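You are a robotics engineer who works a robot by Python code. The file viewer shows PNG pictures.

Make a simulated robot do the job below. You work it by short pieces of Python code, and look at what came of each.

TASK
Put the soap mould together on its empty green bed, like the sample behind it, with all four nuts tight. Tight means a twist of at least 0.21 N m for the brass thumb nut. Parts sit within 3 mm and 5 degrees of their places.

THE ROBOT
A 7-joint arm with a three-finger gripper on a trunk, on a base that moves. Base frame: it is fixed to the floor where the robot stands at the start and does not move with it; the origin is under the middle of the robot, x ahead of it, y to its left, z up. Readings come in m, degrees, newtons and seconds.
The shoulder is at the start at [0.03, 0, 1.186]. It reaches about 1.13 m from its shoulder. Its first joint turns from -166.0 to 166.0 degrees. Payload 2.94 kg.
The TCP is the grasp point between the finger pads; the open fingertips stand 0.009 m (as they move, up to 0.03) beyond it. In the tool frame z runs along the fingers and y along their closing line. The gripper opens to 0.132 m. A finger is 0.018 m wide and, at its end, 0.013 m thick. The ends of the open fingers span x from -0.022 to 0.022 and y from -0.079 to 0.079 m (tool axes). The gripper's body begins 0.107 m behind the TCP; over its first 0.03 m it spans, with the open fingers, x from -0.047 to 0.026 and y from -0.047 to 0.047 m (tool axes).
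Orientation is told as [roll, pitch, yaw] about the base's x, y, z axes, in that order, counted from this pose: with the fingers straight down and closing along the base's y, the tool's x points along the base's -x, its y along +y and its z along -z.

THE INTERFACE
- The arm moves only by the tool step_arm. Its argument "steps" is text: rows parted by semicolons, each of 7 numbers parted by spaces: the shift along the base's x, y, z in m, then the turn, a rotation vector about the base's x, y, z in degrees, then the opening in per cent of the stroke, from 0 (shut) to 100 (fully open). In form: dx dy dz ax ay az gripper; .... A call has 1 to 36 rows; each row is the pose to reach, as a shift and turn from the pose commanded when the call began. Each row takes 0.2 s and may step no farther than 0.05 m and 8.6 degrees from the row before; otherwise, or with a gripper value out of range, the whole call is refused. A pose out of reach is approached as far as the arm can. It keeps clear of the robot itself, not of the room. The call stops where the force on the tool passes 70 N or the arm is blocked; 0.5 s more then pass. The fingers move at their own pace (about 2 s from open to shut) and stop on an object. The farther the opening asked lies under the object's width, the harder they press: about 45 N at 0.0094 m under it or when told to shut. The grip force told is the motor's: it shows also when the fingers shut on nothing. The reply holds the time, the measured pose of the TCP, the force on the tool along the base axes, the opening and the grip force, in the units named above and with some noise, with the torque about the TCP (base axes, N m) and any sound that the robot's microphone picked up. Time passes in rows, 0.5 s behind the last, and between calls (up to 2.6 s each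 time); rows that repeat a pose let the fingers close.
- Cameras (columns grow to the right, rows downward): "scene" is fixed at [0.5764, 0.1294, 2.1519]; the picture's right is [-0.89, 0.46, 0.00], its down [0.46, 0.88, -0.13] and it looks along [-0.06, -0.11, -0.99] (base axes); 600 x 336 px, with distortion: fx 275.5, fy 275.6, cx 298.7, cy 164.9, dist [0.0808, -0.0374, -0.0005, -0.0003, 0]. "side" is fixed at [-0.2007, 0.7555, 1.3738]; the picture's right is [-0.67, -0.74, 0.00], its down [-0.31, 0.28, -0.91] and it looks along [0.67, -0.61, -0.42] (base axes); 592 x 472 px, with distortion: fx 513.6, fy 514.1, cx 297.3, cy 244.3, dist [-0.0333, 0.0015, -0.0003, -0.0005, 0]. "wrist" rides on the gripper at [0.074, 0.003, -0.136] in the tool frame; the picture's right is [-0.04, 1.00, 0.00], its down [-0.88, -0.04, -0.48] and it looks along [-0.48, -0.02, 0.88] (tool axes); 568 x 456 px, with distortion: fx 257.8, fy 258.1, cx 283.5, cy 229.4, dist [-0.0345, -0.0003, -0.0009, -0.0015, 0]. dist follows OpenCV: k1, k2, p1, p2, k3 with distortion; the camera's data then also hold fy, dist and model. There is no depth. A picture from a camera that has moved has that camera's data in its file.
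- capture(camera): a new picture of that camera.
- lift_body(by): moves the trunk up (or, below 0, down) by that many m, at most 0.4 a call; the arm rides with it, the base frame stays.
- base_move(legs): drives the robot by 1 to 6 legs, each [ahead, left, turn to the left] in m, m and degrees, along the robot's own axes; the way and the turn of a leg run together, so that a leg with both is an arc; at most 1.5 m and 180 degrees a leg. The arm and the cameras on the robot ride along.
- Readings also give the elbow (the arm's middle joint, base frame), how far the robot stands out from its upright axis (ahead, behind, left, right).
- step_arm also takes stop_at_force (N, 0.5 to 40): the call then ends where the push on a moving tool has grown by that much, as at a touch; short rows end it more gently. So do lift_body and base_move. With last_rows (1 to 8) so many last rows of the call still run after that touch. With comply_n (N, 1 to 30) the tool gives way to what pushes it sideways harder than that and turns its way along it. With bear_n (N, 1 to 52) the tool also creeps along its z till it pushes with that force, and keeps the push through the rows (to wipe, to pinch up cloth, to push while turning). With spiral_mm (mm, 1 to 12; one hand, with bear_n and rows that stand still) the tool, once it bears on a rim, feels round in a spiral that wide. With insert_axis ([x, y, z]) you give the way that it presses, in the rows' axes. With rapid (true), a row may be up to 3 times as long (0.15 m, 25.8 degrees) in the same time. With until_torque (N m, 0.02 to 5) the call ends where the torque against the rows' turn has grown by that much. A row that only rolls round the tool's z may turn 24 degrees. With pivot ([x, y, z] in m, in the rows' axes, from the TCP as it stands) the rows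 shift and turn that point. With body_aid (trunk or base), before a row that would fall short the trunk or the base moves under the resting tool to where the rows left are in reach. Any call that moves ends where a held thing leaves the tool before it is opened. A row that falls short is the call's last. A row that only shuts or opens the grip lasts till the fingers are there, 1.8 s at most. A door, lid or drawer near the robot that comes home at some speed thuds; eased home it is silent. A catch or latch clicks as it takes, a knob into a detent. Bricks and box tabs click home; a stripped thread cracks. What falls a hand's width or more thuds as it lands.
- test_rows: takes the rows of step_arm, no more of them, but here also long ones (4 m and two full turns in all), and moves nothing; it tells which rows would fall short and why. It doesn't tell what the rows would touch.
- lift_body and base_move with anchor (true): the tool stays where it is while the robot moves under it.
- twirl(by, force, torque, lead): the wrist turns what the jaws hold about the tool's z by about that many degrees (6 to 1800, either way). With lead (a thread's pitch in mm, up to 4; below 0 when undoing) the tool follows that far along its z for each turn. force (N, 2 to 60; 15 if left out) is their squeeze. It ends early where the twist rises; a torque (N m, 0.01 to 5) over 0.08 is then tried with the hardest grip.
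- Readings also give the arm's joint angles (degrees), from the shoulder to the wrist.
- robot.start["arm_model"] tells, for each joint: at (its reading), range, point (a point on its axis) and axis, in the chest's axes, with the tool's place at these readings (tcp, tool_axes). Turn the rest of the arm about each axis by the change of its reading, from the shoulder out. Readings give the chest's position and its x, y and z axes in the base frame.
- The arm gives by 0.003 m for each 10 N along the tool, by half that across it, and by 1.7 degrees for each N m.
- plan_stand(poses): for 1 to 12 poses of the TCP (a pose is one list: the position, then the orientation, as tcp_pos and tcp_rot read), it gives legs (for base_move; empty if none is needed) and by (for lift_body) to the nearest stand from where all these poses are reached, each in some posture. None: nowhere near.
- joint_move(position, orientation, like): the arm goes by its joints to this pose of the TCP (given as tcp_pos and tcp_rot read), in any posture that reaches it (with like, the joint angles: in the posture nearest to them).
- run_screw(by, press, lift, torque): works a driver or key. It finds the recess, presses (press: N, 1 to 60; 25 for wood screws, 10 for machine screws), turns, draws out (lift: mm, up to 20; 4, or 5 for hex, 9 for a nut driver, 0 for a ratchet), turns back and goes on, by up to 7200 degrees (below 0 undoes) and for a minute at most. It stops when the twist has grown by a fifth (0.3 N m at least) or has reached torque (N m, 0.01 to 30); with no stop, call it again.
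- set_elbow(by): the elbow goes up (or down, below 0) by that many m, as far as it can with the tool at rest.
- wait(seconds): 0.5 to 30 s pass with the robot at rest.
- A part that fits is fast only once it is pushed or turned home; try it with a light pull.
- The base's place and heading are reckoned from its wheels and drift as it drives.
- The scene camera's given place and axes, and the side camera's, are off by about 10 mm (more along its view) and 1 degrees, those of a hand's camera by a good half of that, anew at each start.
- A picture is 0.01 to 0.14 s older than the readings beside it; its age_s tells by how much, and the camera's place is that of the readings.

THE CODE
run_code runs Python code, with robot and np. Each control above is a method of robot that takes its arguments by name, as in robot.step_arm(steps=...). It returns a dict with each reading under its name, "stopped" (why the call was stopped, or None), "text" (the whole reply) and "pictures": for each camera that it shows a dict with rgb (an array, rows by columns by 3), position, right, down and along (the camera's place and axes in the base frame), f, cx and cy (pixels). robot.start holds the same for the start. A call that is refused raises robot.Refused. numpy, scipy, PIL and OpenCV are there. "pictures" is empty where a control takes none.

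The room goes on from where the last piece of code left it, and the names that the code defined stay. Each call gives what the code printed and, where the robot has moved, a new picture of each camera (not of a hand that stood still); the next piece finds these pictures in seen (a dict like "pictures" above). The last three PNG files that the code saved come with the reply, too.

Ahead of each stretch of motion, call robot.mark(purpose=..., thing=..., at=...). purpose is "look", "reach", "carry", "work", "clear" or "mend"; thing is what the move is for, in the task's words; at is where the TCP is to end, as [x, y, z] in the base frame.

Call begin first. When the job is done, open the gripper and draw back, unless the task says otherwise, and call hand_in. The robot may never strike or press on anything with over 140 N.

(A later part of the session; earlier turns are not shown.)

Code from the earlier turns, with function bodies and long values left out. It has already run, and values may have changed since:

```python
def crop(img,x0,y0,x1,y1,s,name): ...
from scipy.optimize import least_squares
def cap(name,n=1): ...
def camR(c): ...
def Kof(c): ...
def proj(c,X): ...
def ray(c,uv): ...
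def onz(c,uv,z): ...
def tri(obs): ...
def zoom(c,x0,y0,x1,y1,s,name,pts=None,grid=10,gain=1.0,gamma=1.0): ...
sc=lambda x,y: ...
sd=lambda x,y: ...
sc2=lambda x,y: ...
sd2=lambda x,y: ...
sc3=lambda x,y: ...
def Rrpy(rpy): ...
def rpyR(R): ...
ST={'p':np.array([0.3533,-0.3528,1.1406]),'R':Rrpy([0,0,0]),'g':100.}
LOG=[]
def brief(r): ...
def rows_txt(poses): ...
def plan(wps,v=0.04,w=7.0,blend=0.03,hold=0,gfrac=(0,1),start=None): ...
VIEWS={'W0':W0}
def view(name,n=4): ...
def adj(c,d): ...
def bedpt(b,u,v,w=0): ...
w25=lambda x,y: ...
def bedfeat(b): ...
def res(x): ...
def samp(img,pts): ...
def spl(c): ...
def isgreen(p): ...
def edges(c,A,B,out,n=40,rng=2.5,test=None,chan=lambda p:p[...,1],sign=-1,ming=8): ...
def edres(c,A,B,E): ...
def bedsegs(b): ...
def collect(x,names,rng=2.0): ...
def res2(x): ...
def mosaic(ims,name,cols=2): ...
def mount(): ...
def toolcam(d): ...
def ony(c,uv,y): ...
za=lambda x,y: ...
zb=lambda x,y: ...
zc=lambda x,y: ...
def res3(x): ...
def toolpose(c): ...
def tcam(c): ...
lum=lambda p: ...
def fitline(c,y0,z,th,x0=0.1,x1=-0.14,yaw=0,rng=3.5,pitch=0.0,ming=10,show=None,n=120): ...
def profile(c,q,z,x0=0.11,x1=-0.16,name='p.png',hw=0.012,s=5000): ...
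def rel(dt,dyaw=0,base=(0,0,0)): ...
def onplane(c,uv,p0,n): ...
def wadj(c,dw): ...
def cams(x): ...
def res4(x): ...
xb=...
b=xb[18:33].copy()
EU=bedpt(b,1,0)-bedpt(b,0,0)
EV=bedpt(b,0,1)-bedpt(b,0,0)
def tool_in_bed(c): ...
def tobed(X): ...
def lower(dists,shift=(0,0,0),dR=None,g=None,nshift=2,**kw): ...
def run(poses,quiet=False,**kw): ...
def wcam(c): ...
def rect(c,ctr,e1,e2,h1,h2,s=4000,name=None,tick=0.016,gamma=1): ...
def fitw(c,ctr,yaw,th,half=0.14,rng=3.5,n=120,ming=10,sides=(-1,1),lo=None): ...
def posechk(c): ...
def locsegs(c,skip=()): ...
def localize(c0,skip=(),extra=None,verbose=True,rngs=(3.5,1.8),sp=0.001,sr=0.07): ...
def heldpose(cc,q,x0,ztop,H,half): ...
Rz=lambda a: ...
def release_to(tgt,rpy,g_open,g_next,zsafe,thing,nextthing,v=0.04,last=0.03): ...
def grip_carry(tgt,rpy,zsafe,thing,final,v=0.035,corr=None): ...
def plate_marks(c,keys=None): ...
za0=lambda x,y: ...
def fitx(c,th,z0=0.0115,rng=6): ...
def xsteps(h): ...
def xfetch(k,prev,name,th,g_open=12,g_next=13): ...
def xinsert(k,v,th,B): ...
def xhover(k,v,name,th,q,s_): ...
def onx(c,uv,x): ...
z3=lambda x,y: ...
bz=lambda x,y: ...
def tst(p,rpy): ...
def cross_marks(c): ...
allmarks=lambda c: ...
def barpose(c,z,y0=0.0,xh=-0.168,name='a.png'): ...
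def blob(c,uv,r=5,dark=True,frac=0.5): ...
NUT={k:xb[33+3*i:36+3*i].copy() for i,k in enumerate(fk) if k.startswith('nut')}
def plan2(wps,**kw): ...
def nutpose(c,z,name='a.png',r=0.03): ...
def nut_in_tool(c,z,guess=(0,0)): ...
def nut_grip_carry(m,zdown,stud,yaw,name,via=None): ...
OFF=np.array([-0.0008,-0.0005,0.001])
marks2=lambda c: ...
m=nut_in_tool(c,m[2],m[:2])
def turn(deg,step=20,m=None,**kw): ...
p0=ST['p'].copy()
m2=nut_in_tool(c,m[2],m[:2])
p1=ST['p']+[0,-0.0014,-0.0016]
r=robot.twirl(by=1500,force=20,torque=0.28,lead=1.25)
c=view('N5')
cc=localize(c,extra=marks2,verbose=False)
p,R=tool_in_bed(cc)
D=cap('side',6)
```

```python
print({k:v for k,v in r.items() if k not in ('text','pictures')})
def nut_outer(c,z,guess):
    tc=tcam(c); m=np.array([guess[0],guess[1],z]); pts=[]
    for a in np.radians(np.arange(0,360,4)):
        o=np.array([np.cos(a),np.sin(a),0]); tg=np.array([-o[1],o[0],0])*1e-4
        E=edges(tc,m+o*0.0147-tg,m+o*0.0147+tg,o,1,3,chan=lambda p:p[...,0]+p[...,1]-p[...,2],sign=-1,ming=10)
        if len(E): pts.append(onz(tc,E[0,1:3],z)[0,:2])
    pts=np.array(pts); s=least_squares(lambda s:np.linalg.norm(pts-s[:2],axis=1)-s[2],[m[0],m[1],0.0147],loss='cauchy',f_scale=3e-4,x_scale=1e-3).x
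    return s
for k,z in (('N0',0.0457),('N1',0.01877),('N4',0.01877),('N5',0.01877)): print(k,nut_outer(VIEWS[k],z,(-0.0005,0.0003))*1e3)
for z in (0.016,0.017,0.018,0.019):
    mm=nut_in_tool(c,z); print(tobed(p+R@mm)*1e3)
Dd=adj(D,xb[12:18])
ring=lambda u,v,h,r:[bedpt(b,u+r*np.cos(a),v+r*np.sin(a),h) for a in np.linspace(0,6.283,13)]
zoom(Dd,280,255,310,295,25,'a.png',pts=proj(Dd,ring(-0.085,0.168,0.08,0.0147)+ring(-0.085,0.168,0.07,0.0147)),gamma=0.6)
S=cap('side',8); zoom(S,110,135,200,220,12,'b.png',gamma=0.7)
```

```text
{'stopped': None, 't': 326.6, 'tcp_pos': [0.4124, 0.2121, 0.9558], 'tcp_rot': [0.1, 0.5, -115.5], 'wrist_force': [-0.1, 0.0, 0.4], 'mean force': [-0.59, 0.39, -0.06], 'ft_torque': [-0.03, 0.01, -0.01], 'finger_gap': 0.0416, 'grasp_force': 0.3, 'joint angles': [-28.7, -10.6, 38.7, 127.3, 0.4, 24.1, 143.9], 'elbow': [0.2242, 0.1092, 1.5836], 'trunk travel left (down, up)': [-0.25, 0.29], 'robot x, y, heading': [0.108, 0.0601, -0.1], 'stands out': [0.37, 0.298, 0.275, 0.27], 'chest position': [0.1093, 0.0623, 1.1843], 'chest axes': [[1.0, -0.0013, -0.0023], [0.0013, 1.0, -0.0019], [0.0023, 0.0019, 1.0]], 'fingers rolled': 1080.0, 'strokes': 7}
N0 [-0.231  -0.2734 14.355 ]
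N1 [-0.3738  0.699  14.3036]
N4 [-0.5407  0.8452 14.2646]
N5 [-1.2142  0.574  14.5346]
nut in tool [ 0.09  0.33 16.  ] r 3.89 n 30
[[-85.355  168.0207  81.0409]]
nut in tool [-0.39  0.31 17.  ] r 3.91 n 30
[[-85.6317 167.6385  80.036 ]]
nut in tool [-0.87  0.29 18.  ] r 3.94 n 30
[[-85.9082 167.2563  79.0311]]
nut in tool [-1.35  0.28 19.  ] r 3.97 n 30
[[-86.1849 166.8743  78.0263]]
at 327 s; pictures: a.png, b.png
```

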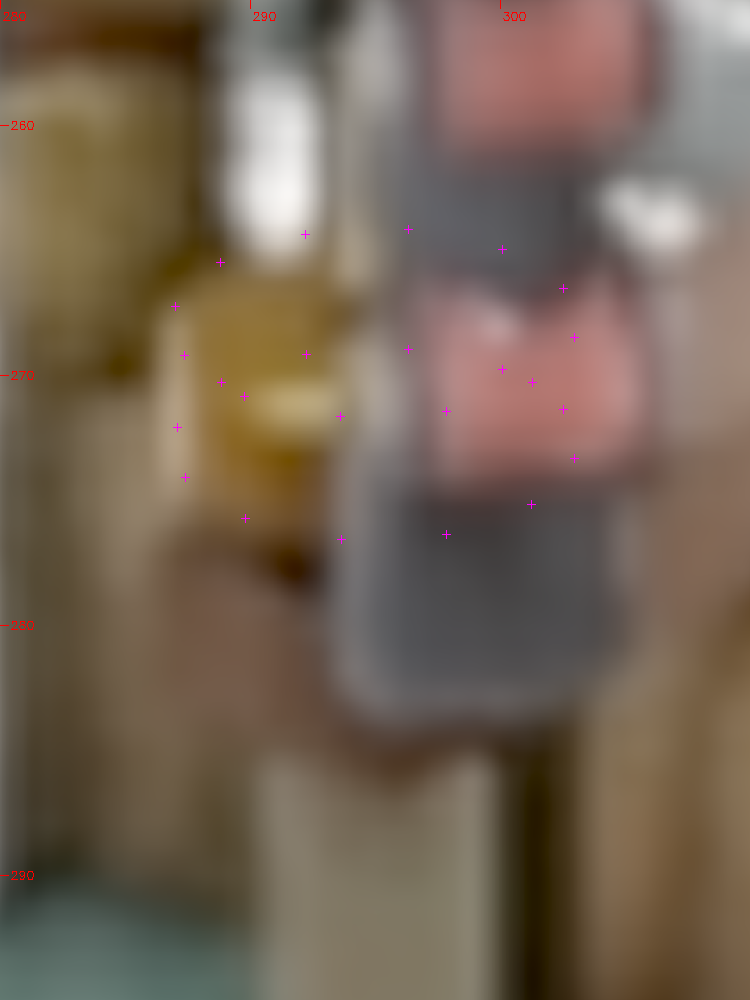

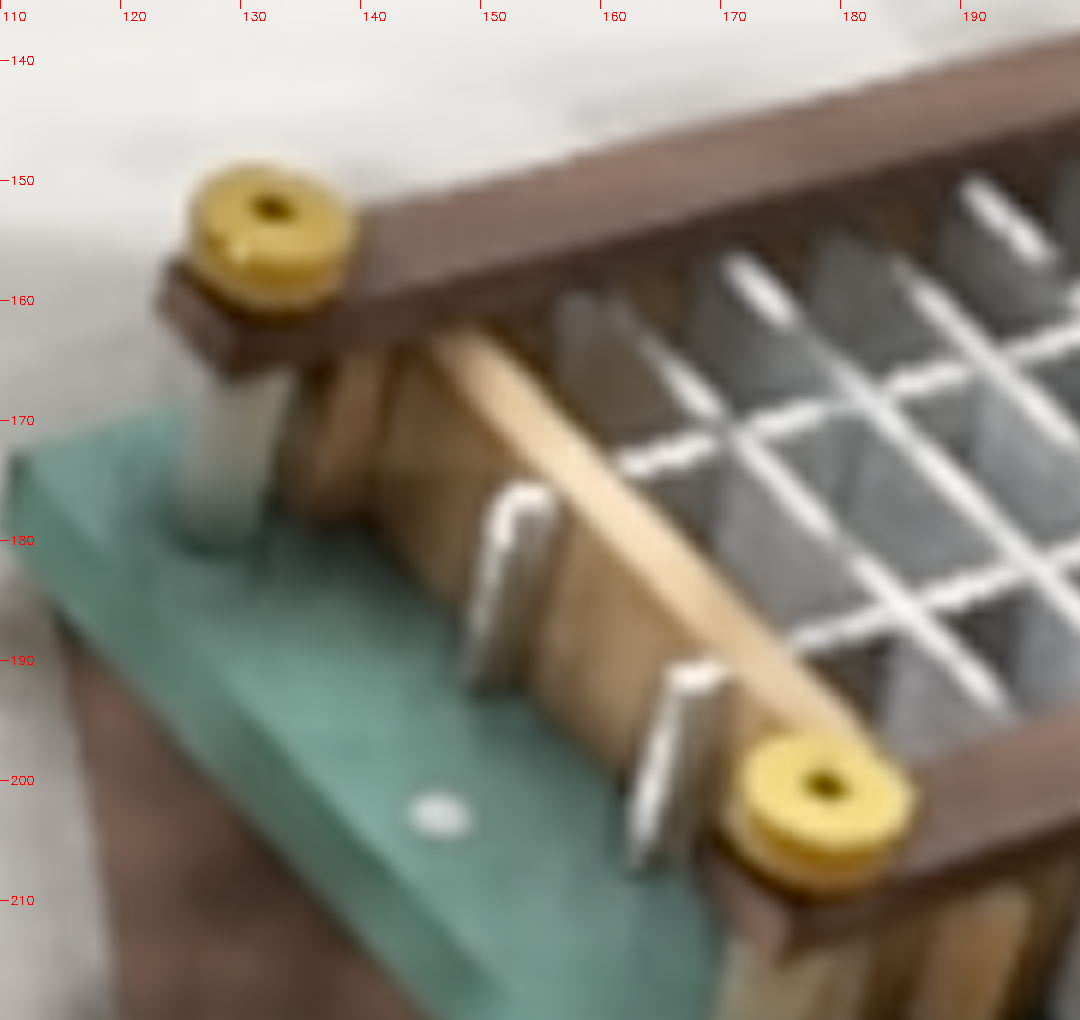

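```python
r=robot.twirl(by=540,force=20,torque=0.28,lead=1.25); print(r['text']); ST['r']=r; LOG.append(r)
c=view('N6'); cc=localize(c,extra=marks2,verbose=False); p,R=tool_in_bed(cc); print(tobed(p)*1e3,rpyR(R))
def nut_height(c,cc,stud):
    p,R=tool_in_bed(cc); best=None
    z0=tobed(p)[0,2]-0.08; mm=nut_in_tool(c,z0); X=p+R@mm; d=X-cc['position']; A=bedpt(b,*stud)
    t=(A-cc['position'])[:2]@d[:2]/(d[:2]@d[:2]); Y=tobed(cc['position']+t*d)[0]; print('nut top',Y*1e3,'outer r',nut_outer(c,z0,mm)[2]*1e3); return Y
nut_height(c,cc,(-0.0855,0.1676))
D=cap('side',6); zoom(D,255,215,335,300,10,'c.png'); zoom(c,220,150,360,290,6,'b.png')
```

```text
t: 349.9
tcp_pos: [0.4121, 0.2117, 0.957]
tcp_rot: [-0.1, 0.2, -29.0]
wrist_force: [-0.1, -0.6, -0.1]
mean force: [-0.06, -0.56, 0.11]
ft_torque: [0.0, 0.0, -0.03]
finger_gap: 0.0416
grasp_force: 0.0
joint angles: [-28.8, -10.6, 38.7, 127.0, 0.3, 24.9, 57.5]
elbow: [0.2242, 0.1092, 1.5836]
trunk travel left (down, up): [-0.25, 0.29]
robot x, y, heading: [0.108, 0.0601, -0.1]
stands out: [0.371, 0.298, 0.275, 0.27]
chest position: [0.1092, 0.0623, 1.1843]
chest axes: [[1.0, -0.0013, -0.0023], [0.0013, 1.0, -0.0019], [0.0023, 0.0019, 1.0]]
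fingers rolled: 69.0
strokes: 3
stopped: the twist at the wrist rose to the torque asked for
[[-86.5187 167.6356  97.2833]] [  0.0244   0.1483 -28.7722]
nut in tool [-1.07  0.78 17.28] r 3.98 n 30
nut top [-85.3747 167.7556  80.3929] outer r 14.456479035200488
at 350 s; pictures: scene, wrist, side, c.png, b.png
```

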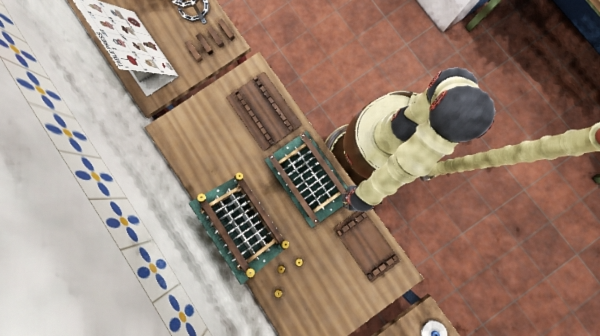

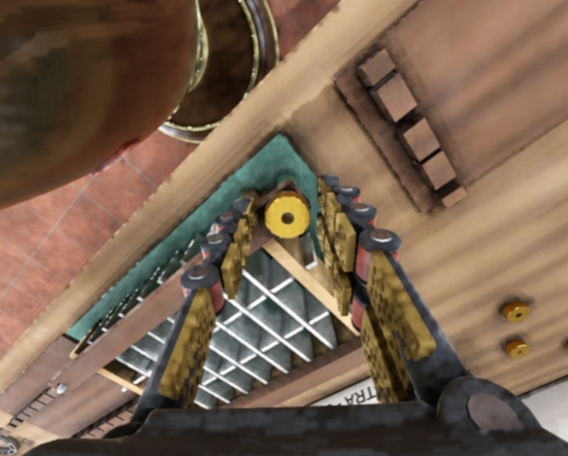

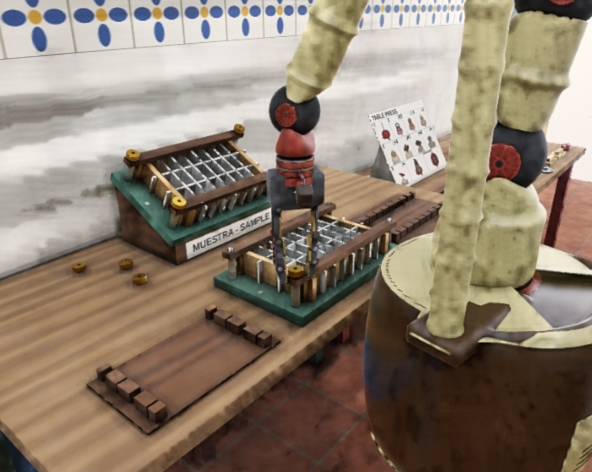

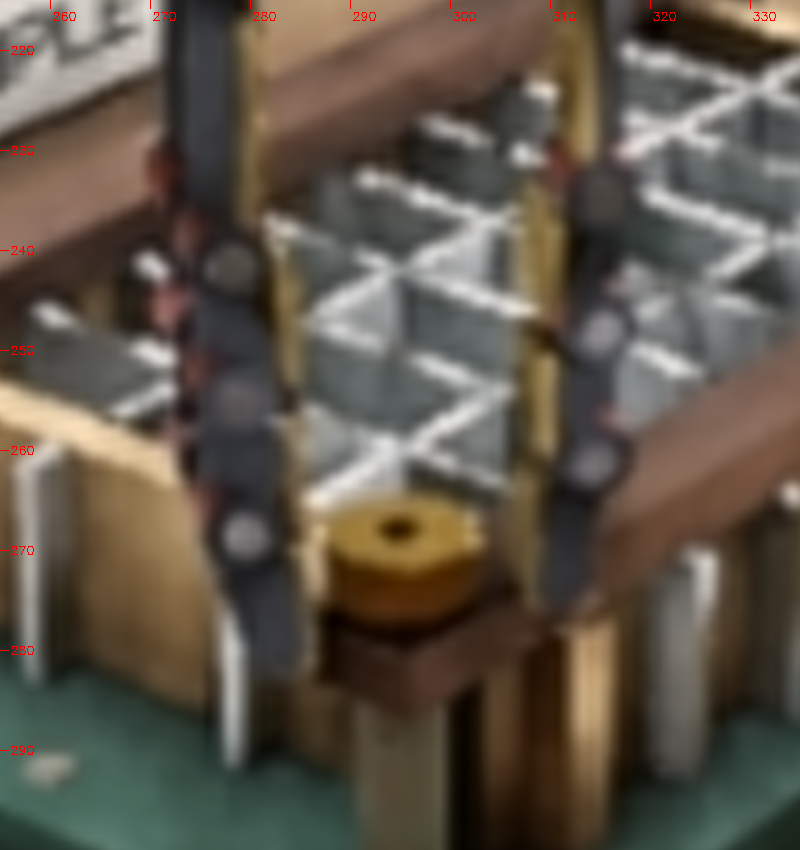

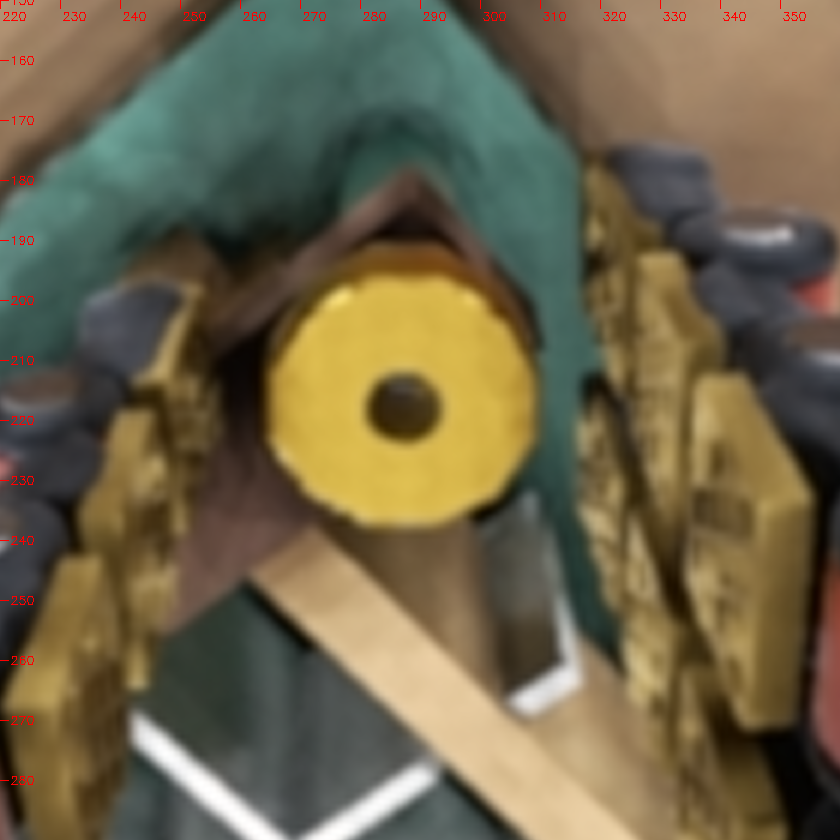

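```python
def sync():
    r=ST['r']; ST['p']=np.array(r['tcp_pos'])-np.array([-0.001,-0.0015,0.001]); ST['R']=Rrpy([0,0,r['tcp_rot'][2]]); ST['g']=r['finger_gap']/0.132*100
def nut_reach(key,yaw,prev,name,via=None):
    sync(); p0=ST['p'].copy(); t=NUT[key]+[0,0,0.047]-OFF
    robot.mark(purpose='reach',thing=name,at=(NUT[key]+[0,0,0.0185]).tolist())
    r=run(plan([([p0[0],p0[1],0.995],None,32)]+(via or [])+[([t[0],t[1],0.985],[0,0,yaw],32),(t,None,32)],hold=1,blend=0.04,v=0.04)); print(r['joint angles'])
    assert r['stopped'] is None
    c=view(name+'a'); posechk(c); p,R=toolpose(c); z=(p[2]+r['tcp_pos'][2])/2-0.8535
    nutpose(c,z); g=blob(c,proj(tcam(c),[0,0,z])[0],9); g=onz(tcam(c),g,z)[0]
    return c,nut_in_tool(c,z,g[:2])
c,m=nut_reach('nutB',30,'brass thumb nut 1','brass thumb nut 2')
```

```text
t=353.1 tcp_pos=[0.7276, 0.3785, 0.8999] tcp_rot=[-0.1, 0.4, 29.7] wrist_force=[-0.1, -0.4, 0.0] ft_torque=[0.01, 0.0, -0.03] finger_gap=0.0416 grasp_force=0.1 stopped=None
   | joints allow a turn about the tool's z of: [170.0, -170.0]
[-28.3, 35.8, 25.8, 73.7, -0.2, 44.8, -1.4]
cam-pose [0.7281 0.3782 0.9011] [-0.233   0.3617 29.6315] off [-2.1168  0.5291  1.5537] [-2.609   0.8126  0.4   ]
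nut in tool [-0.14 -2.08 46.98] r 4.02 n 30
at 353 s; pictures: scene, wrist, side, a.png
```

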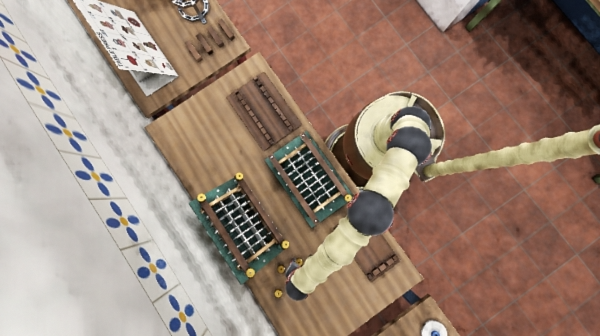

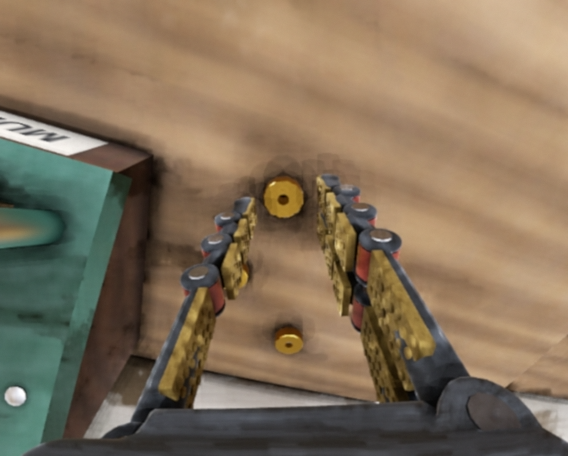

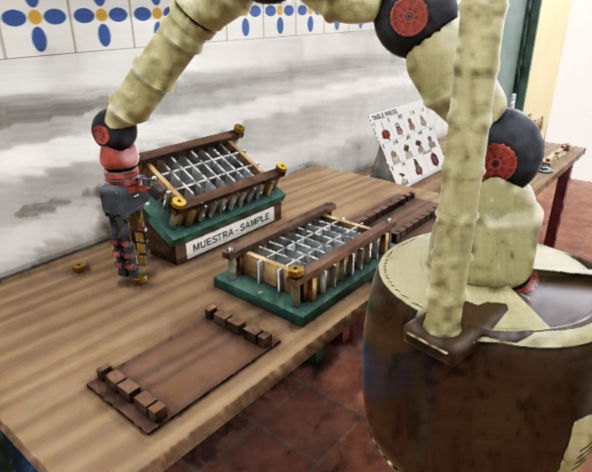

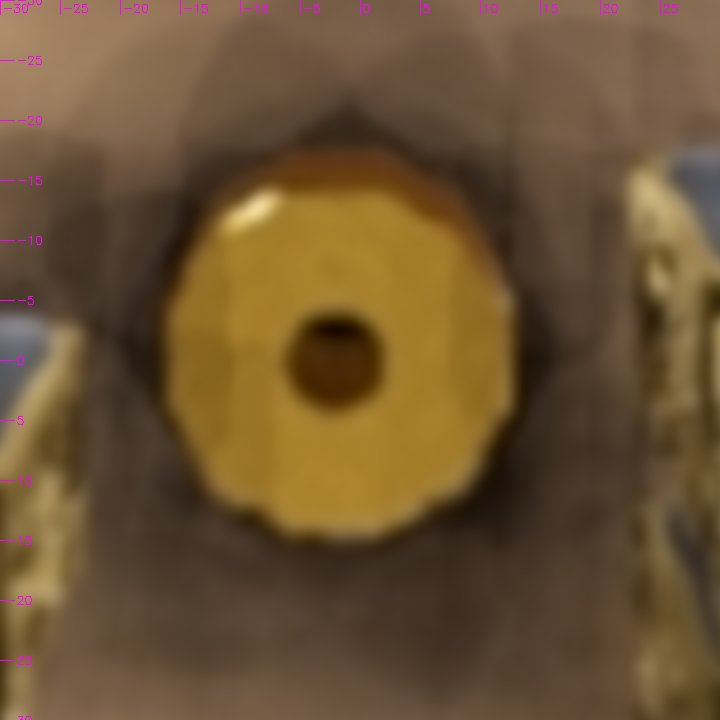

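```python
OFF=np.array([-0.001,-0.0005,0.001])
c,m=nut_grip_carry(m-[0,0.0006,0],0.0283,(0.085,-0.168),143,'brass thumb nut 2',via=[([0.635,0.31,0.995],[0,0,55],0)])
cc=localize(c,extra=marks2,verbose=True); p,R=tool_in_bed(cc); NB=tobed(p+R@(m+[0,0,0.016]))[0]; print(tobed(p)*1e3,rpyR(R),'nut bottom',NB*1e3)
D=cap('side',6); Dd=adj(D,xb[12:18]); zoom(Dd,300,165,360,225,14,'c.png',pts=proj(Dd,ring(NB[0],NB[1],NB[2]+0.016,0.0145)+ring(NB[0],NB[1],NB[2]+0.006,0.0145)+[bedpt(b,0.085,-0.168,0.07)]))
rect(cc,bedpt(b,0.04,-0.1,0.05),EV,EU,0.12,0.1,s=4000,name='b.png')
```

```text
t=355.0 tcp_pos=[0.73, 0.3749, 0.8711] tcp_rot=[-0.1, 0.4, 29.7] wrist_force=[-0.2, -0.4, -0.1] ft_torque=[-0.04, 0.03, -0.03] finger_gap=0.0416 grasp_force=0.1 stopped=None
   | joints allow a turn about the tool's z of: [170.0, -170.0]
t=357.1 tcp_pos=[0.7291, 0.3755, 0.8713] tcp_rot=[0.0, 0.4, 29.7] wrist_force=[-0.4, -0.1, 0.8] ft_torque=[-0.02, 0.01, -0.03] finger_gap=0.0281 grasp_force=45.0 stopped=None
   | mean force: [-0.09, 0.01, -0.08]
   | joints allow a turn about the tool's z of: [170.0, -170.0]
cam-pose [0.7294 0.376  0.8721] [-0.0902  0.4224 29.6813] off [-2.0066  0.1142  0.8671] [-2.2759 -0.3829  0.1   ]
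nut in tool [-0.88  0.01 18.18] r 4.08 n 30
t=362.2 tcp_pos=[0.6301, -0.0933, 0.968] tcp_rot=[0.2, -0.1, 143.1] wrist_force=[-0.4, -0.6, -1.0] ft_torque=[0.03, 0.01, 0.0] finger_gap=0.0281 grasp_force=44.9 stopped=None
   | joints allow a turn about the tool's z of: [330.0, -10.0]
[17.1, 10.9, 32.5, 98.5, -0.1, 38.0, -160.2]
cam-pose [ 0.6316 -0.0926  0.9704] [  0.1636  -0.0642 143.0627] off [-0.5169 -0.4874  1.406 ] [-1.9701 -1.1687 -0.9671]
nut in tool [-0.9   0.05 18.18] r 3.94 n 30
loc d [-1.05  2.25 -0.31] [-0.124  0.039  0.264] ou:3/0.39 ov:6/0.40 g2t:6/-0.10 g2t:6/-0.02 g2t:6/-0.09 g2t:6/-0.18 g2t:5/0.50 g2t:2/-1.22 g1t:6/0.08 g1t:6/0.07 g1t:6/0.09 g1t:6/0.02 g1t:6/0.04 g1t:6/0.07 g1t:6/0.02 x:2/0.12 x:2/0.03 x:7/0.10 x:5/-0.29 x:8/-0.26 x:6/-0.29 x:8/0.34 x:8/0.24 x:3/0.50 x:8/0.16 x:8/0.09 x:1/0.16 x:8/-0.18 x:8/-0.23 x:1/1.19 x:8/-0.04 x:6/-0.03 x:2/-0.30 x:8/-0.18 x:4/-0.10 x:3/-0.29 x:8/-0.26 x:4/-0.05 x:4/-0.21 x:4/0.25 x:4/0.01 x:6/0.03
[[  85.0365 -166.7964  110.219 ]] [  0.2857  -0.0209 143.3265] nut bottom [  84.2376 -166.3006   76.0365]
at 362 s; pictures: scene, wrist, side, c.png, b.png
```

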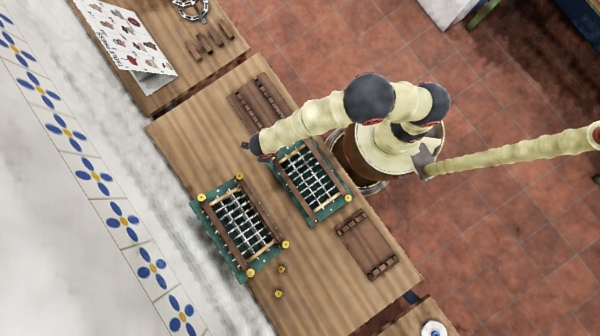

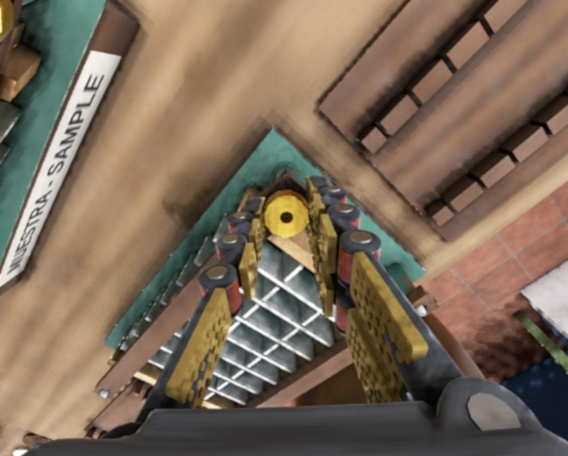

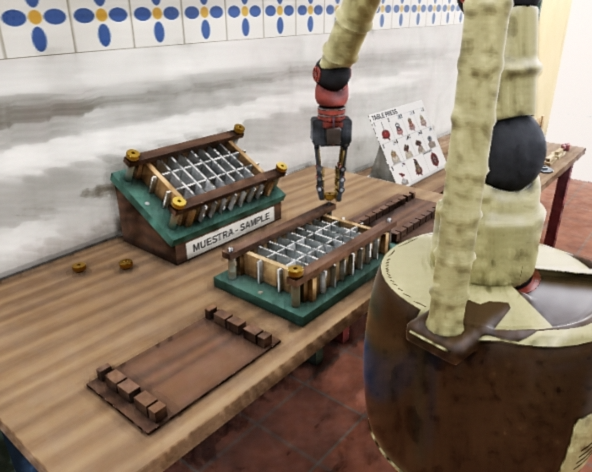

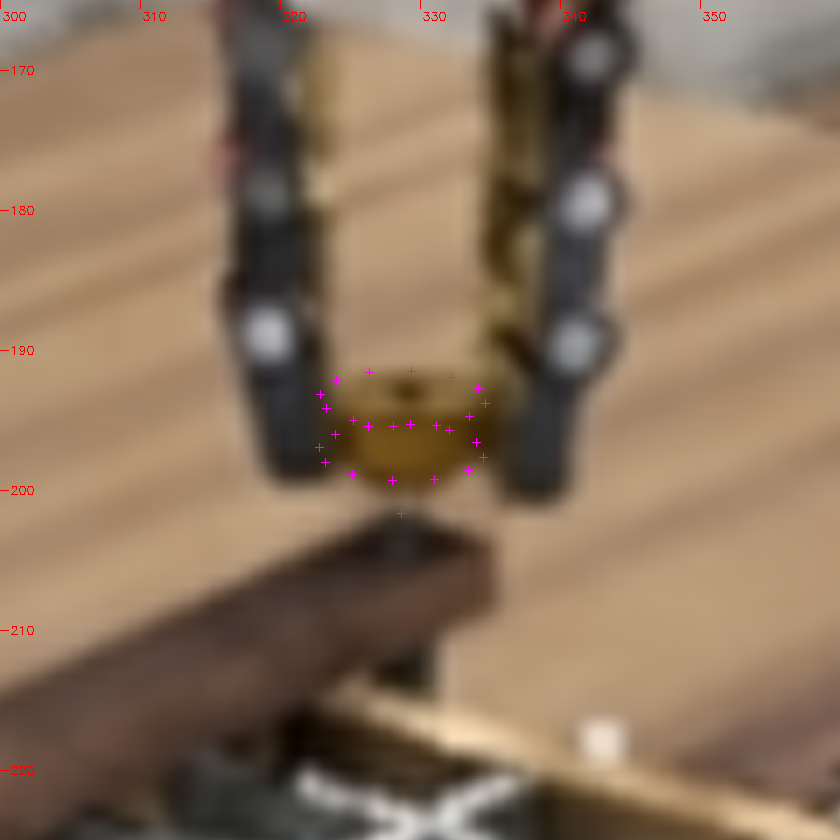

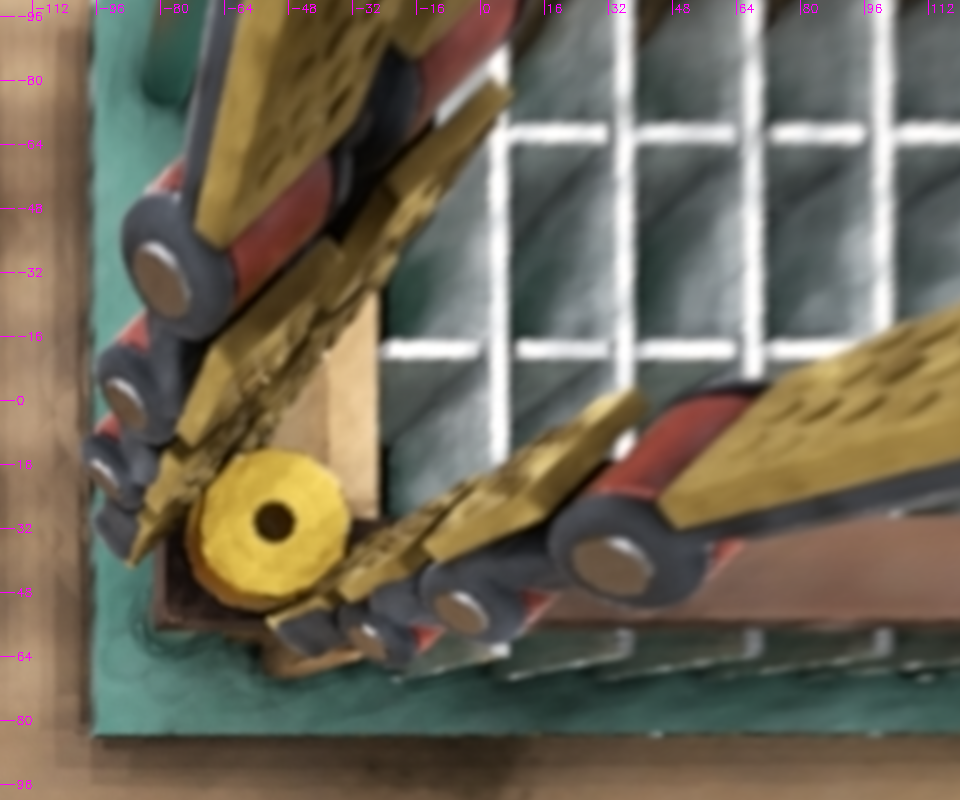

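```python
def nut_seat(NB,stud,name,m,gain=0.75):
    d=(np.array(stud)-NB[:2]); assert np.linalg.norm(d)<0.004
    robot.mark(purpose='carry',thing=name,at=bedpt(b,*stud,0.084+m[2]).tolist())
    h=NB[2]-0.0683
    r=lower(list(np.arange(0.001,h+0.0055,0.0015)),shift=(EU*d[0]+EV*d[1])*gain,nshift=1,stop_at_force=4)
    c=view(name+'s'); m2=nut_in_tool(c,m[2],m[:2]); cc=localize(c,extra=marks2,verbose=False); p,R=tool_in_bed(cc)
    N=tobed(p+R@(m2+[0,0,0.016]))[0]; print(tobed(p)*1e3,rpyR(R),'nut bottom',N*1e3); return N
N=nut_seat(NB,(0.0852,-0.1678),'brass thumb nut 2',m)
D=cap('side',6); zoom(D,300,165,360,225,14,'c.png')
```

```text
t=364.2 tcp_pos=[0.6319, -0.094, 0.9626] tcp_rot=[0.2, 0.0, 143.1] wrist_force=[-0.7, 0.2, -1.3] ft_torque=[-0.08, 0.0, 0.0] finger_gap=0.0281 grasp_force=45.1 stopped=stopped in row 7: the force on the tool changed by as much as was asked; the commanded pose now lies on the row's line, as far along as the tool got
   | joints allow a turn about the tool's z of: [330.0, -10.0]
nut in tool [-0.89  0.04 18.18] r 3.95 n 30
[[  86.0113 -167.6742  102.205 ]] [  0.3108  -0.0468 143.3059] nut bottom [  85.2007 -167.1799   68.023 ]
at 364 s; pictures: scene, wrist, side, c.png
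```

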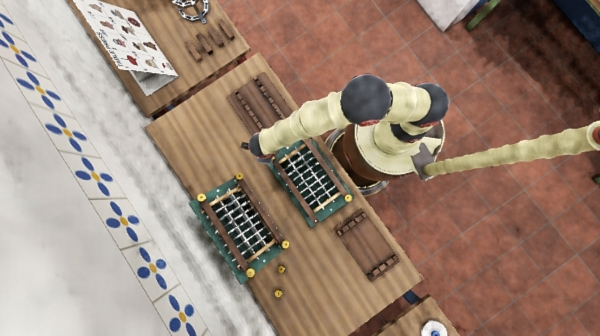

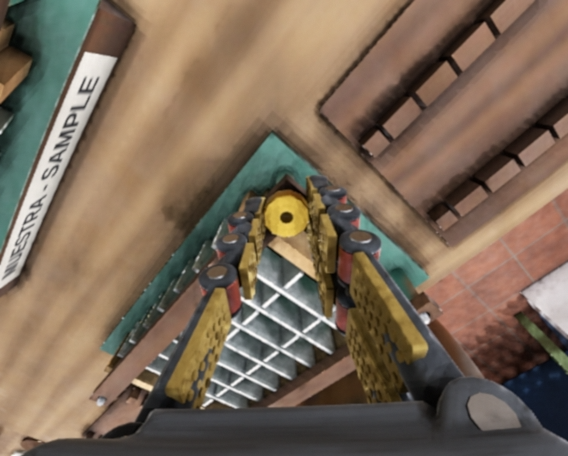

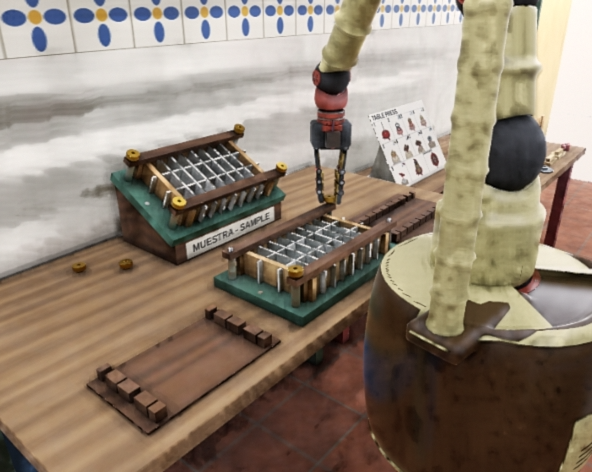

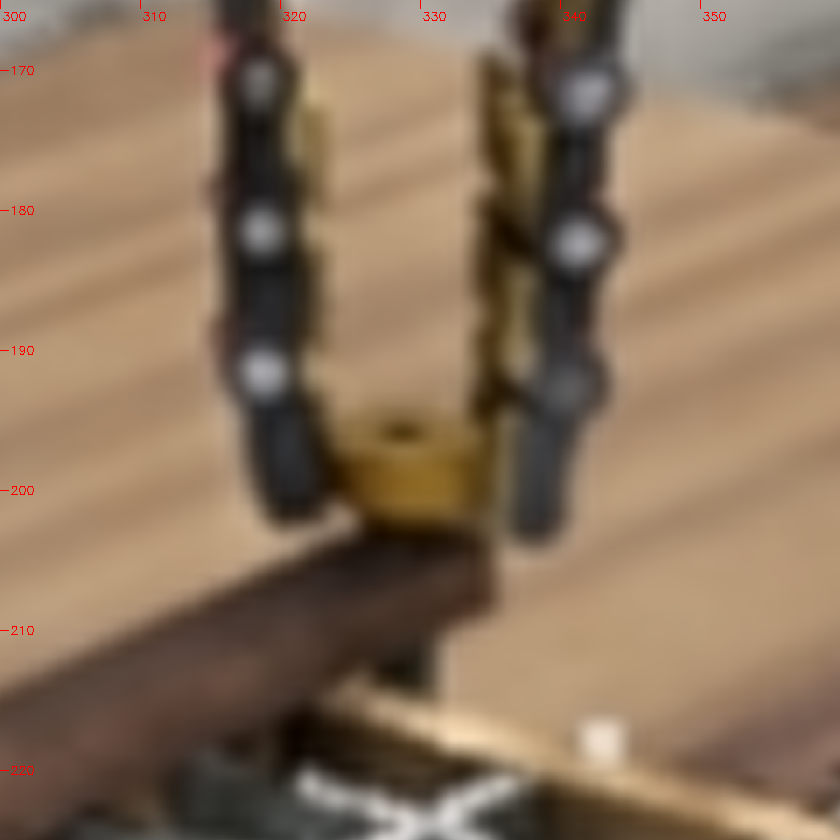

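```python
def nut_start(name,stud,m,deg=310):
    robot.mark(purpose='work',thing=name,at=bedpt(b,*stud,0.080+m[2]).tolist())
    r=turn(deg,m=m,bear_n=4,until_torque=0.15); assert r['stopped'] is None
    c=view(name+'t'); cc=localize(c,extra=marks2,verbose=False); p,R=tool_in_bed(cc); m2=nut_in_tool(c,m[2],m[:2]); N0=tobed(p+R@(m2+[0,0,0.016]))[0]; print('nut bottom',N0*1e3)
    f=np.array(r['wrist_force']); ease=np.clip(f*[1,1,0]*0.0003,-0.002,0.002)
    p1=ST['p']+ease+[0,0,0.003]
    r=run([((ST['p']+p1)/2,ST['R'],0)]+[(p1,ST['R'],0)]*3)
    c=view(name+'p'); cc=localize(c,extra=marks2,verbose=False); p,R=tool_in_bed(cc); m2=nut_in_tool(c,m[2],m[:2]); N1=tobed(p+R@(m2+[0,0,0.016]))[0]; print('nut bottom',N1*1e3)
    return r,N0,N1
r,N0,N1=nut_start('brass thumb nut 2',(0.0852,-0.1678),m)
```

```text
t=368.0 tcp_pos=[0.6311, -0.094, 0.9604] tcp_rot=[0.0, 0.2, -167.2] wrist_force=[0.6, -1.0, 4.0] ft_torque=[-0.02, -0.05, 0.05] finger_gap=0.0281 grasp_force=45.2 stopped=None
   | joints allow a turn about the tool's z of: [20.0, -320.0]
[17.3, 11.2, 33.6, 97.9, 0.3, 36.9, 149.5]
nut in tool [-0.85  0.04 18.18] r 3.96 n 30
nut bottom [  85.1883 -167.6924   67.4198]
t=368.9 tcp_pos=[0.6311, -0.094, 0.9604] tcp_rot=[0.0, 0.2, -167.3] wrist_force=[0.9, -1.1, -4.0] ft_torque=[0.01, -0.07, -0.06] finger_gap=0.0281 grasp_force=44.6 stopped=None
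   | mean force: [-0.01, -1.47, -2.92]
   | joints allow a turn about the tool's z of: [20.0, -320.0]
nut in tool [-0.86  0.04 18.18] r 3.96 n 30
nut bottom [  85.2514 -167.7269   67.3994]
at 369 s; pictures: scene, wrist, side
```

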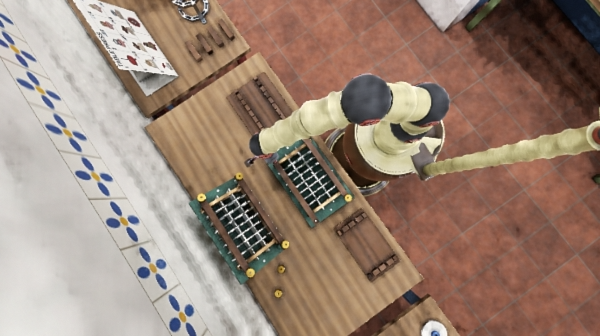

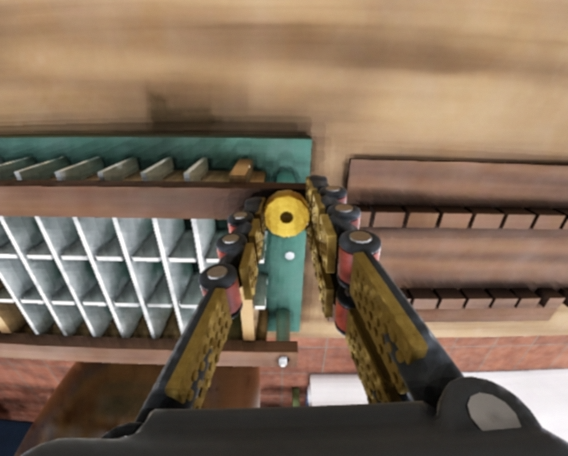

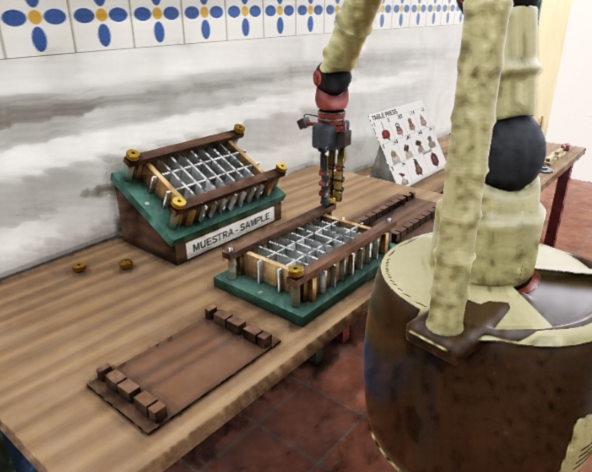

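```python
def nut_tighten(name,stud):
    for i in range(3):
        r=robot.twirl(by=1500 if i==0 else 540,force=20,torque=0.28,lead=1.25); ST['r']=r; LOG.append(r); brief(r)
        c=view(name+'w%d'%i); cc=localize(c,extra=marks2,verbose=False); p,R=tool_in_bed(cc); print(tobed(p)*1e3,rpyR(R)); Y=nut_height(c,cc,stud)
        if r['stopped'] is not None or tobed(p)[0,2]<0.0958: break
    return r,c
r,c=nut_tighten('brass thumb nut 2',(0.0852,-0.1677))
print(r['joint angles'])
D=cap('side',6); zoom(D,300,165,360,225,14,'c.png'); zoom(c,220,150,360,290,6,'b.png')
```

```text
t=437.1 tcp_pos=[0.6316, -0.0936, 0.9599] tcp_rot=[0.4, -0.1, -168.0] wrist_force=[0.3, 0.0, -0.2] ft_torque=[-0.03, 0.0, 0.03] finger_gap=0.0422 grasp_force=0.0 stopped=None
   | mean force: [-0.29, -0.2, -0.35]
   | fingers rolled: 1080.0
   | strokes: 7
[[  85.9763 -166.9957   99.926 ]] [   0.5969   -0.2975 -167.8941]
nut in tool [-0.42  0.33 19.93] r 3.94 n 30
nut top [  85.1938 -167.5777   79.3896] outer r 14.333514226877211
t=458.7 tcp_pos=[0.6319, -0.0935, 0.9577] tcp_rot=[-0.2, -0.7, -65.4] wrist_force=[-0.1, 0.1, 0.4] ft_torque=[-0.03, -0.01, 0.01] finger_gap=0.0414 grasp_force=0.0 stopped=the twist at the wrist rose to the torque asked for
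   | mean force: [0.11, 0.13, -0.59]
   | fingers rolled: 62.0
   | strokes: 3
[[  85.1247 -167.4363   97.7491]] [ -0.3962  -0.734  -65.2691]
nut in tool [-0.12  0.39 17.75] r 3.87 n 30
nut top [  85.4631 -167.6367   80.1305] outer r 14.196758943599669
[16.9, 10.4, 35.3, 97.0, -1.0, 36.7, 49.1]
at 459 s; pictures: scene, wrist, side, c.png, b.png
```

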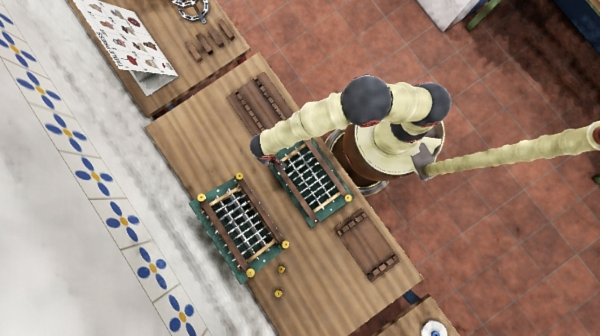

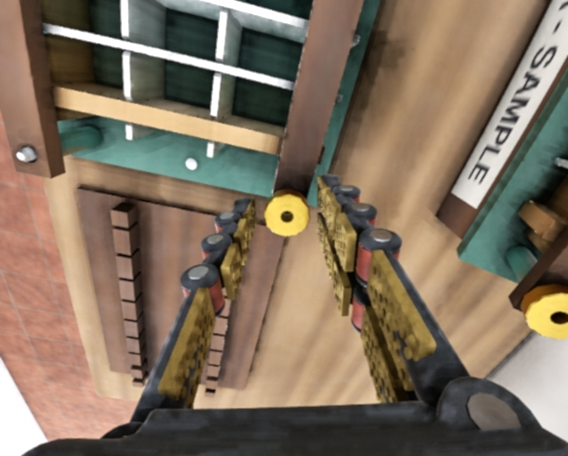

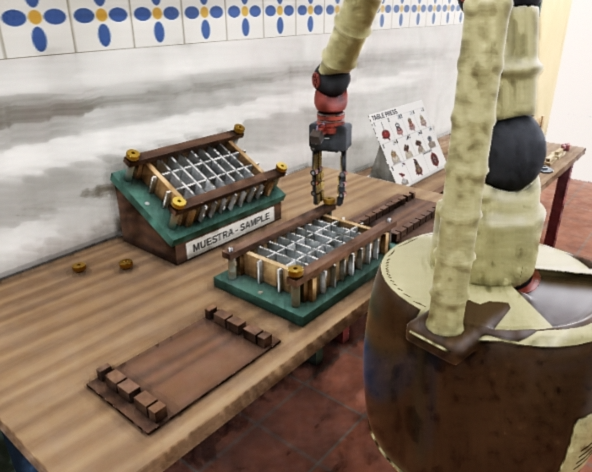

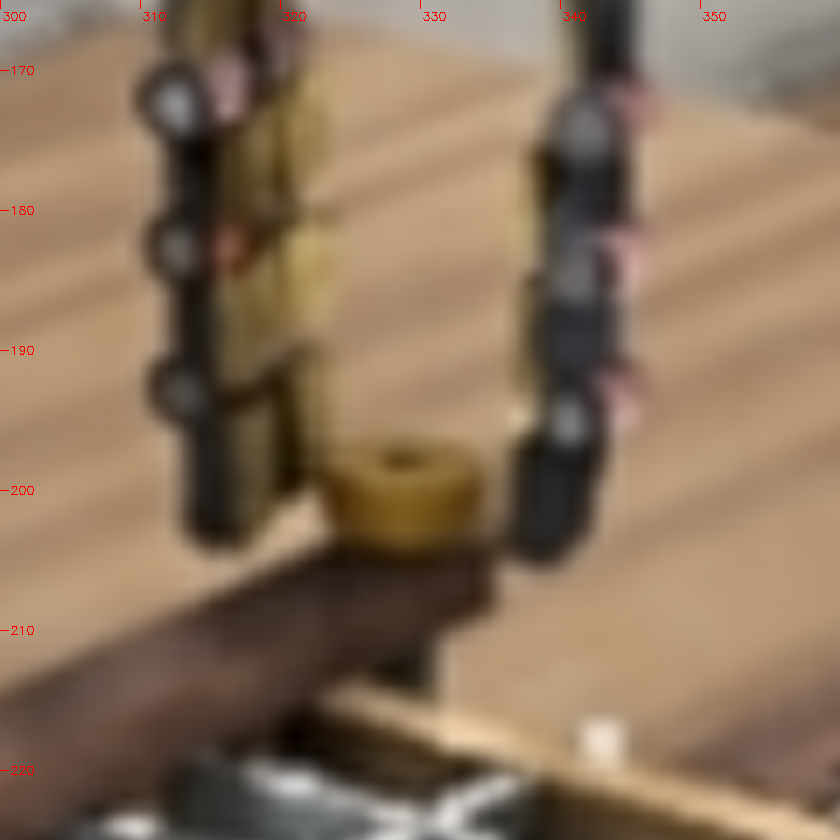

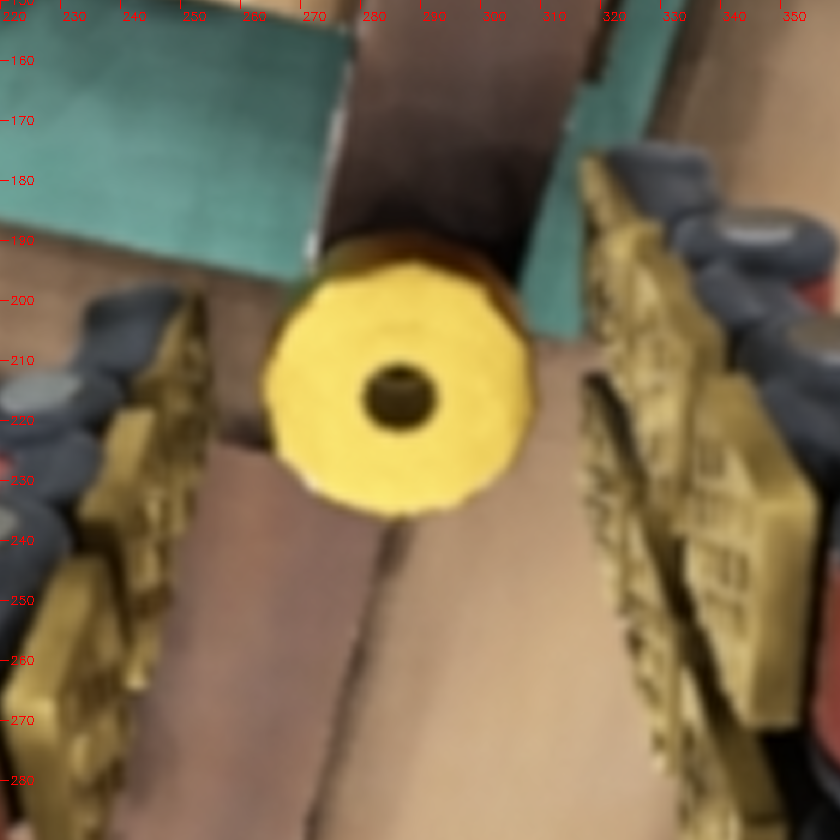

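```python
c,m=nut_reach('nutC',8.7,'brass thumb nut 2','brass thumb nut 3',via=[([0.635,0.355,0.995],[0,0,-5],32)])
D=cap('side',4); zoom(D,60,100,240,300,5,'c.png')
```

```text
t=463.8 tcp_pos=[0.8138, 0.3656, 0.9003] tcp_rot=[-0.3, -0.9, 8.8] wrist_force=[0.3, 0.1, 0.6] ft_torque=[0.0, -0.01, -0.05] finger_gap=0.0414 grasp_force=0.0 stopped=None
   | joints allow a turn about the tool's z of: [150.0, -180.0]
[-24.6, 44.5, 22.9, 60.0, -0.6, 51.4, 16.2]
cam-pose [0.8124 0.3676 0.9014] [-0.2275 -0.8585  8.6595] off [-2.719  -0.5786  1.9324] [-1.3596 -2.5643  0.8   ]
nut in tool [-0.04 -0.24 47.37] r 3.96 n 30
at 464 s; pictures: scene, wrist, side, a.png, c.png
```

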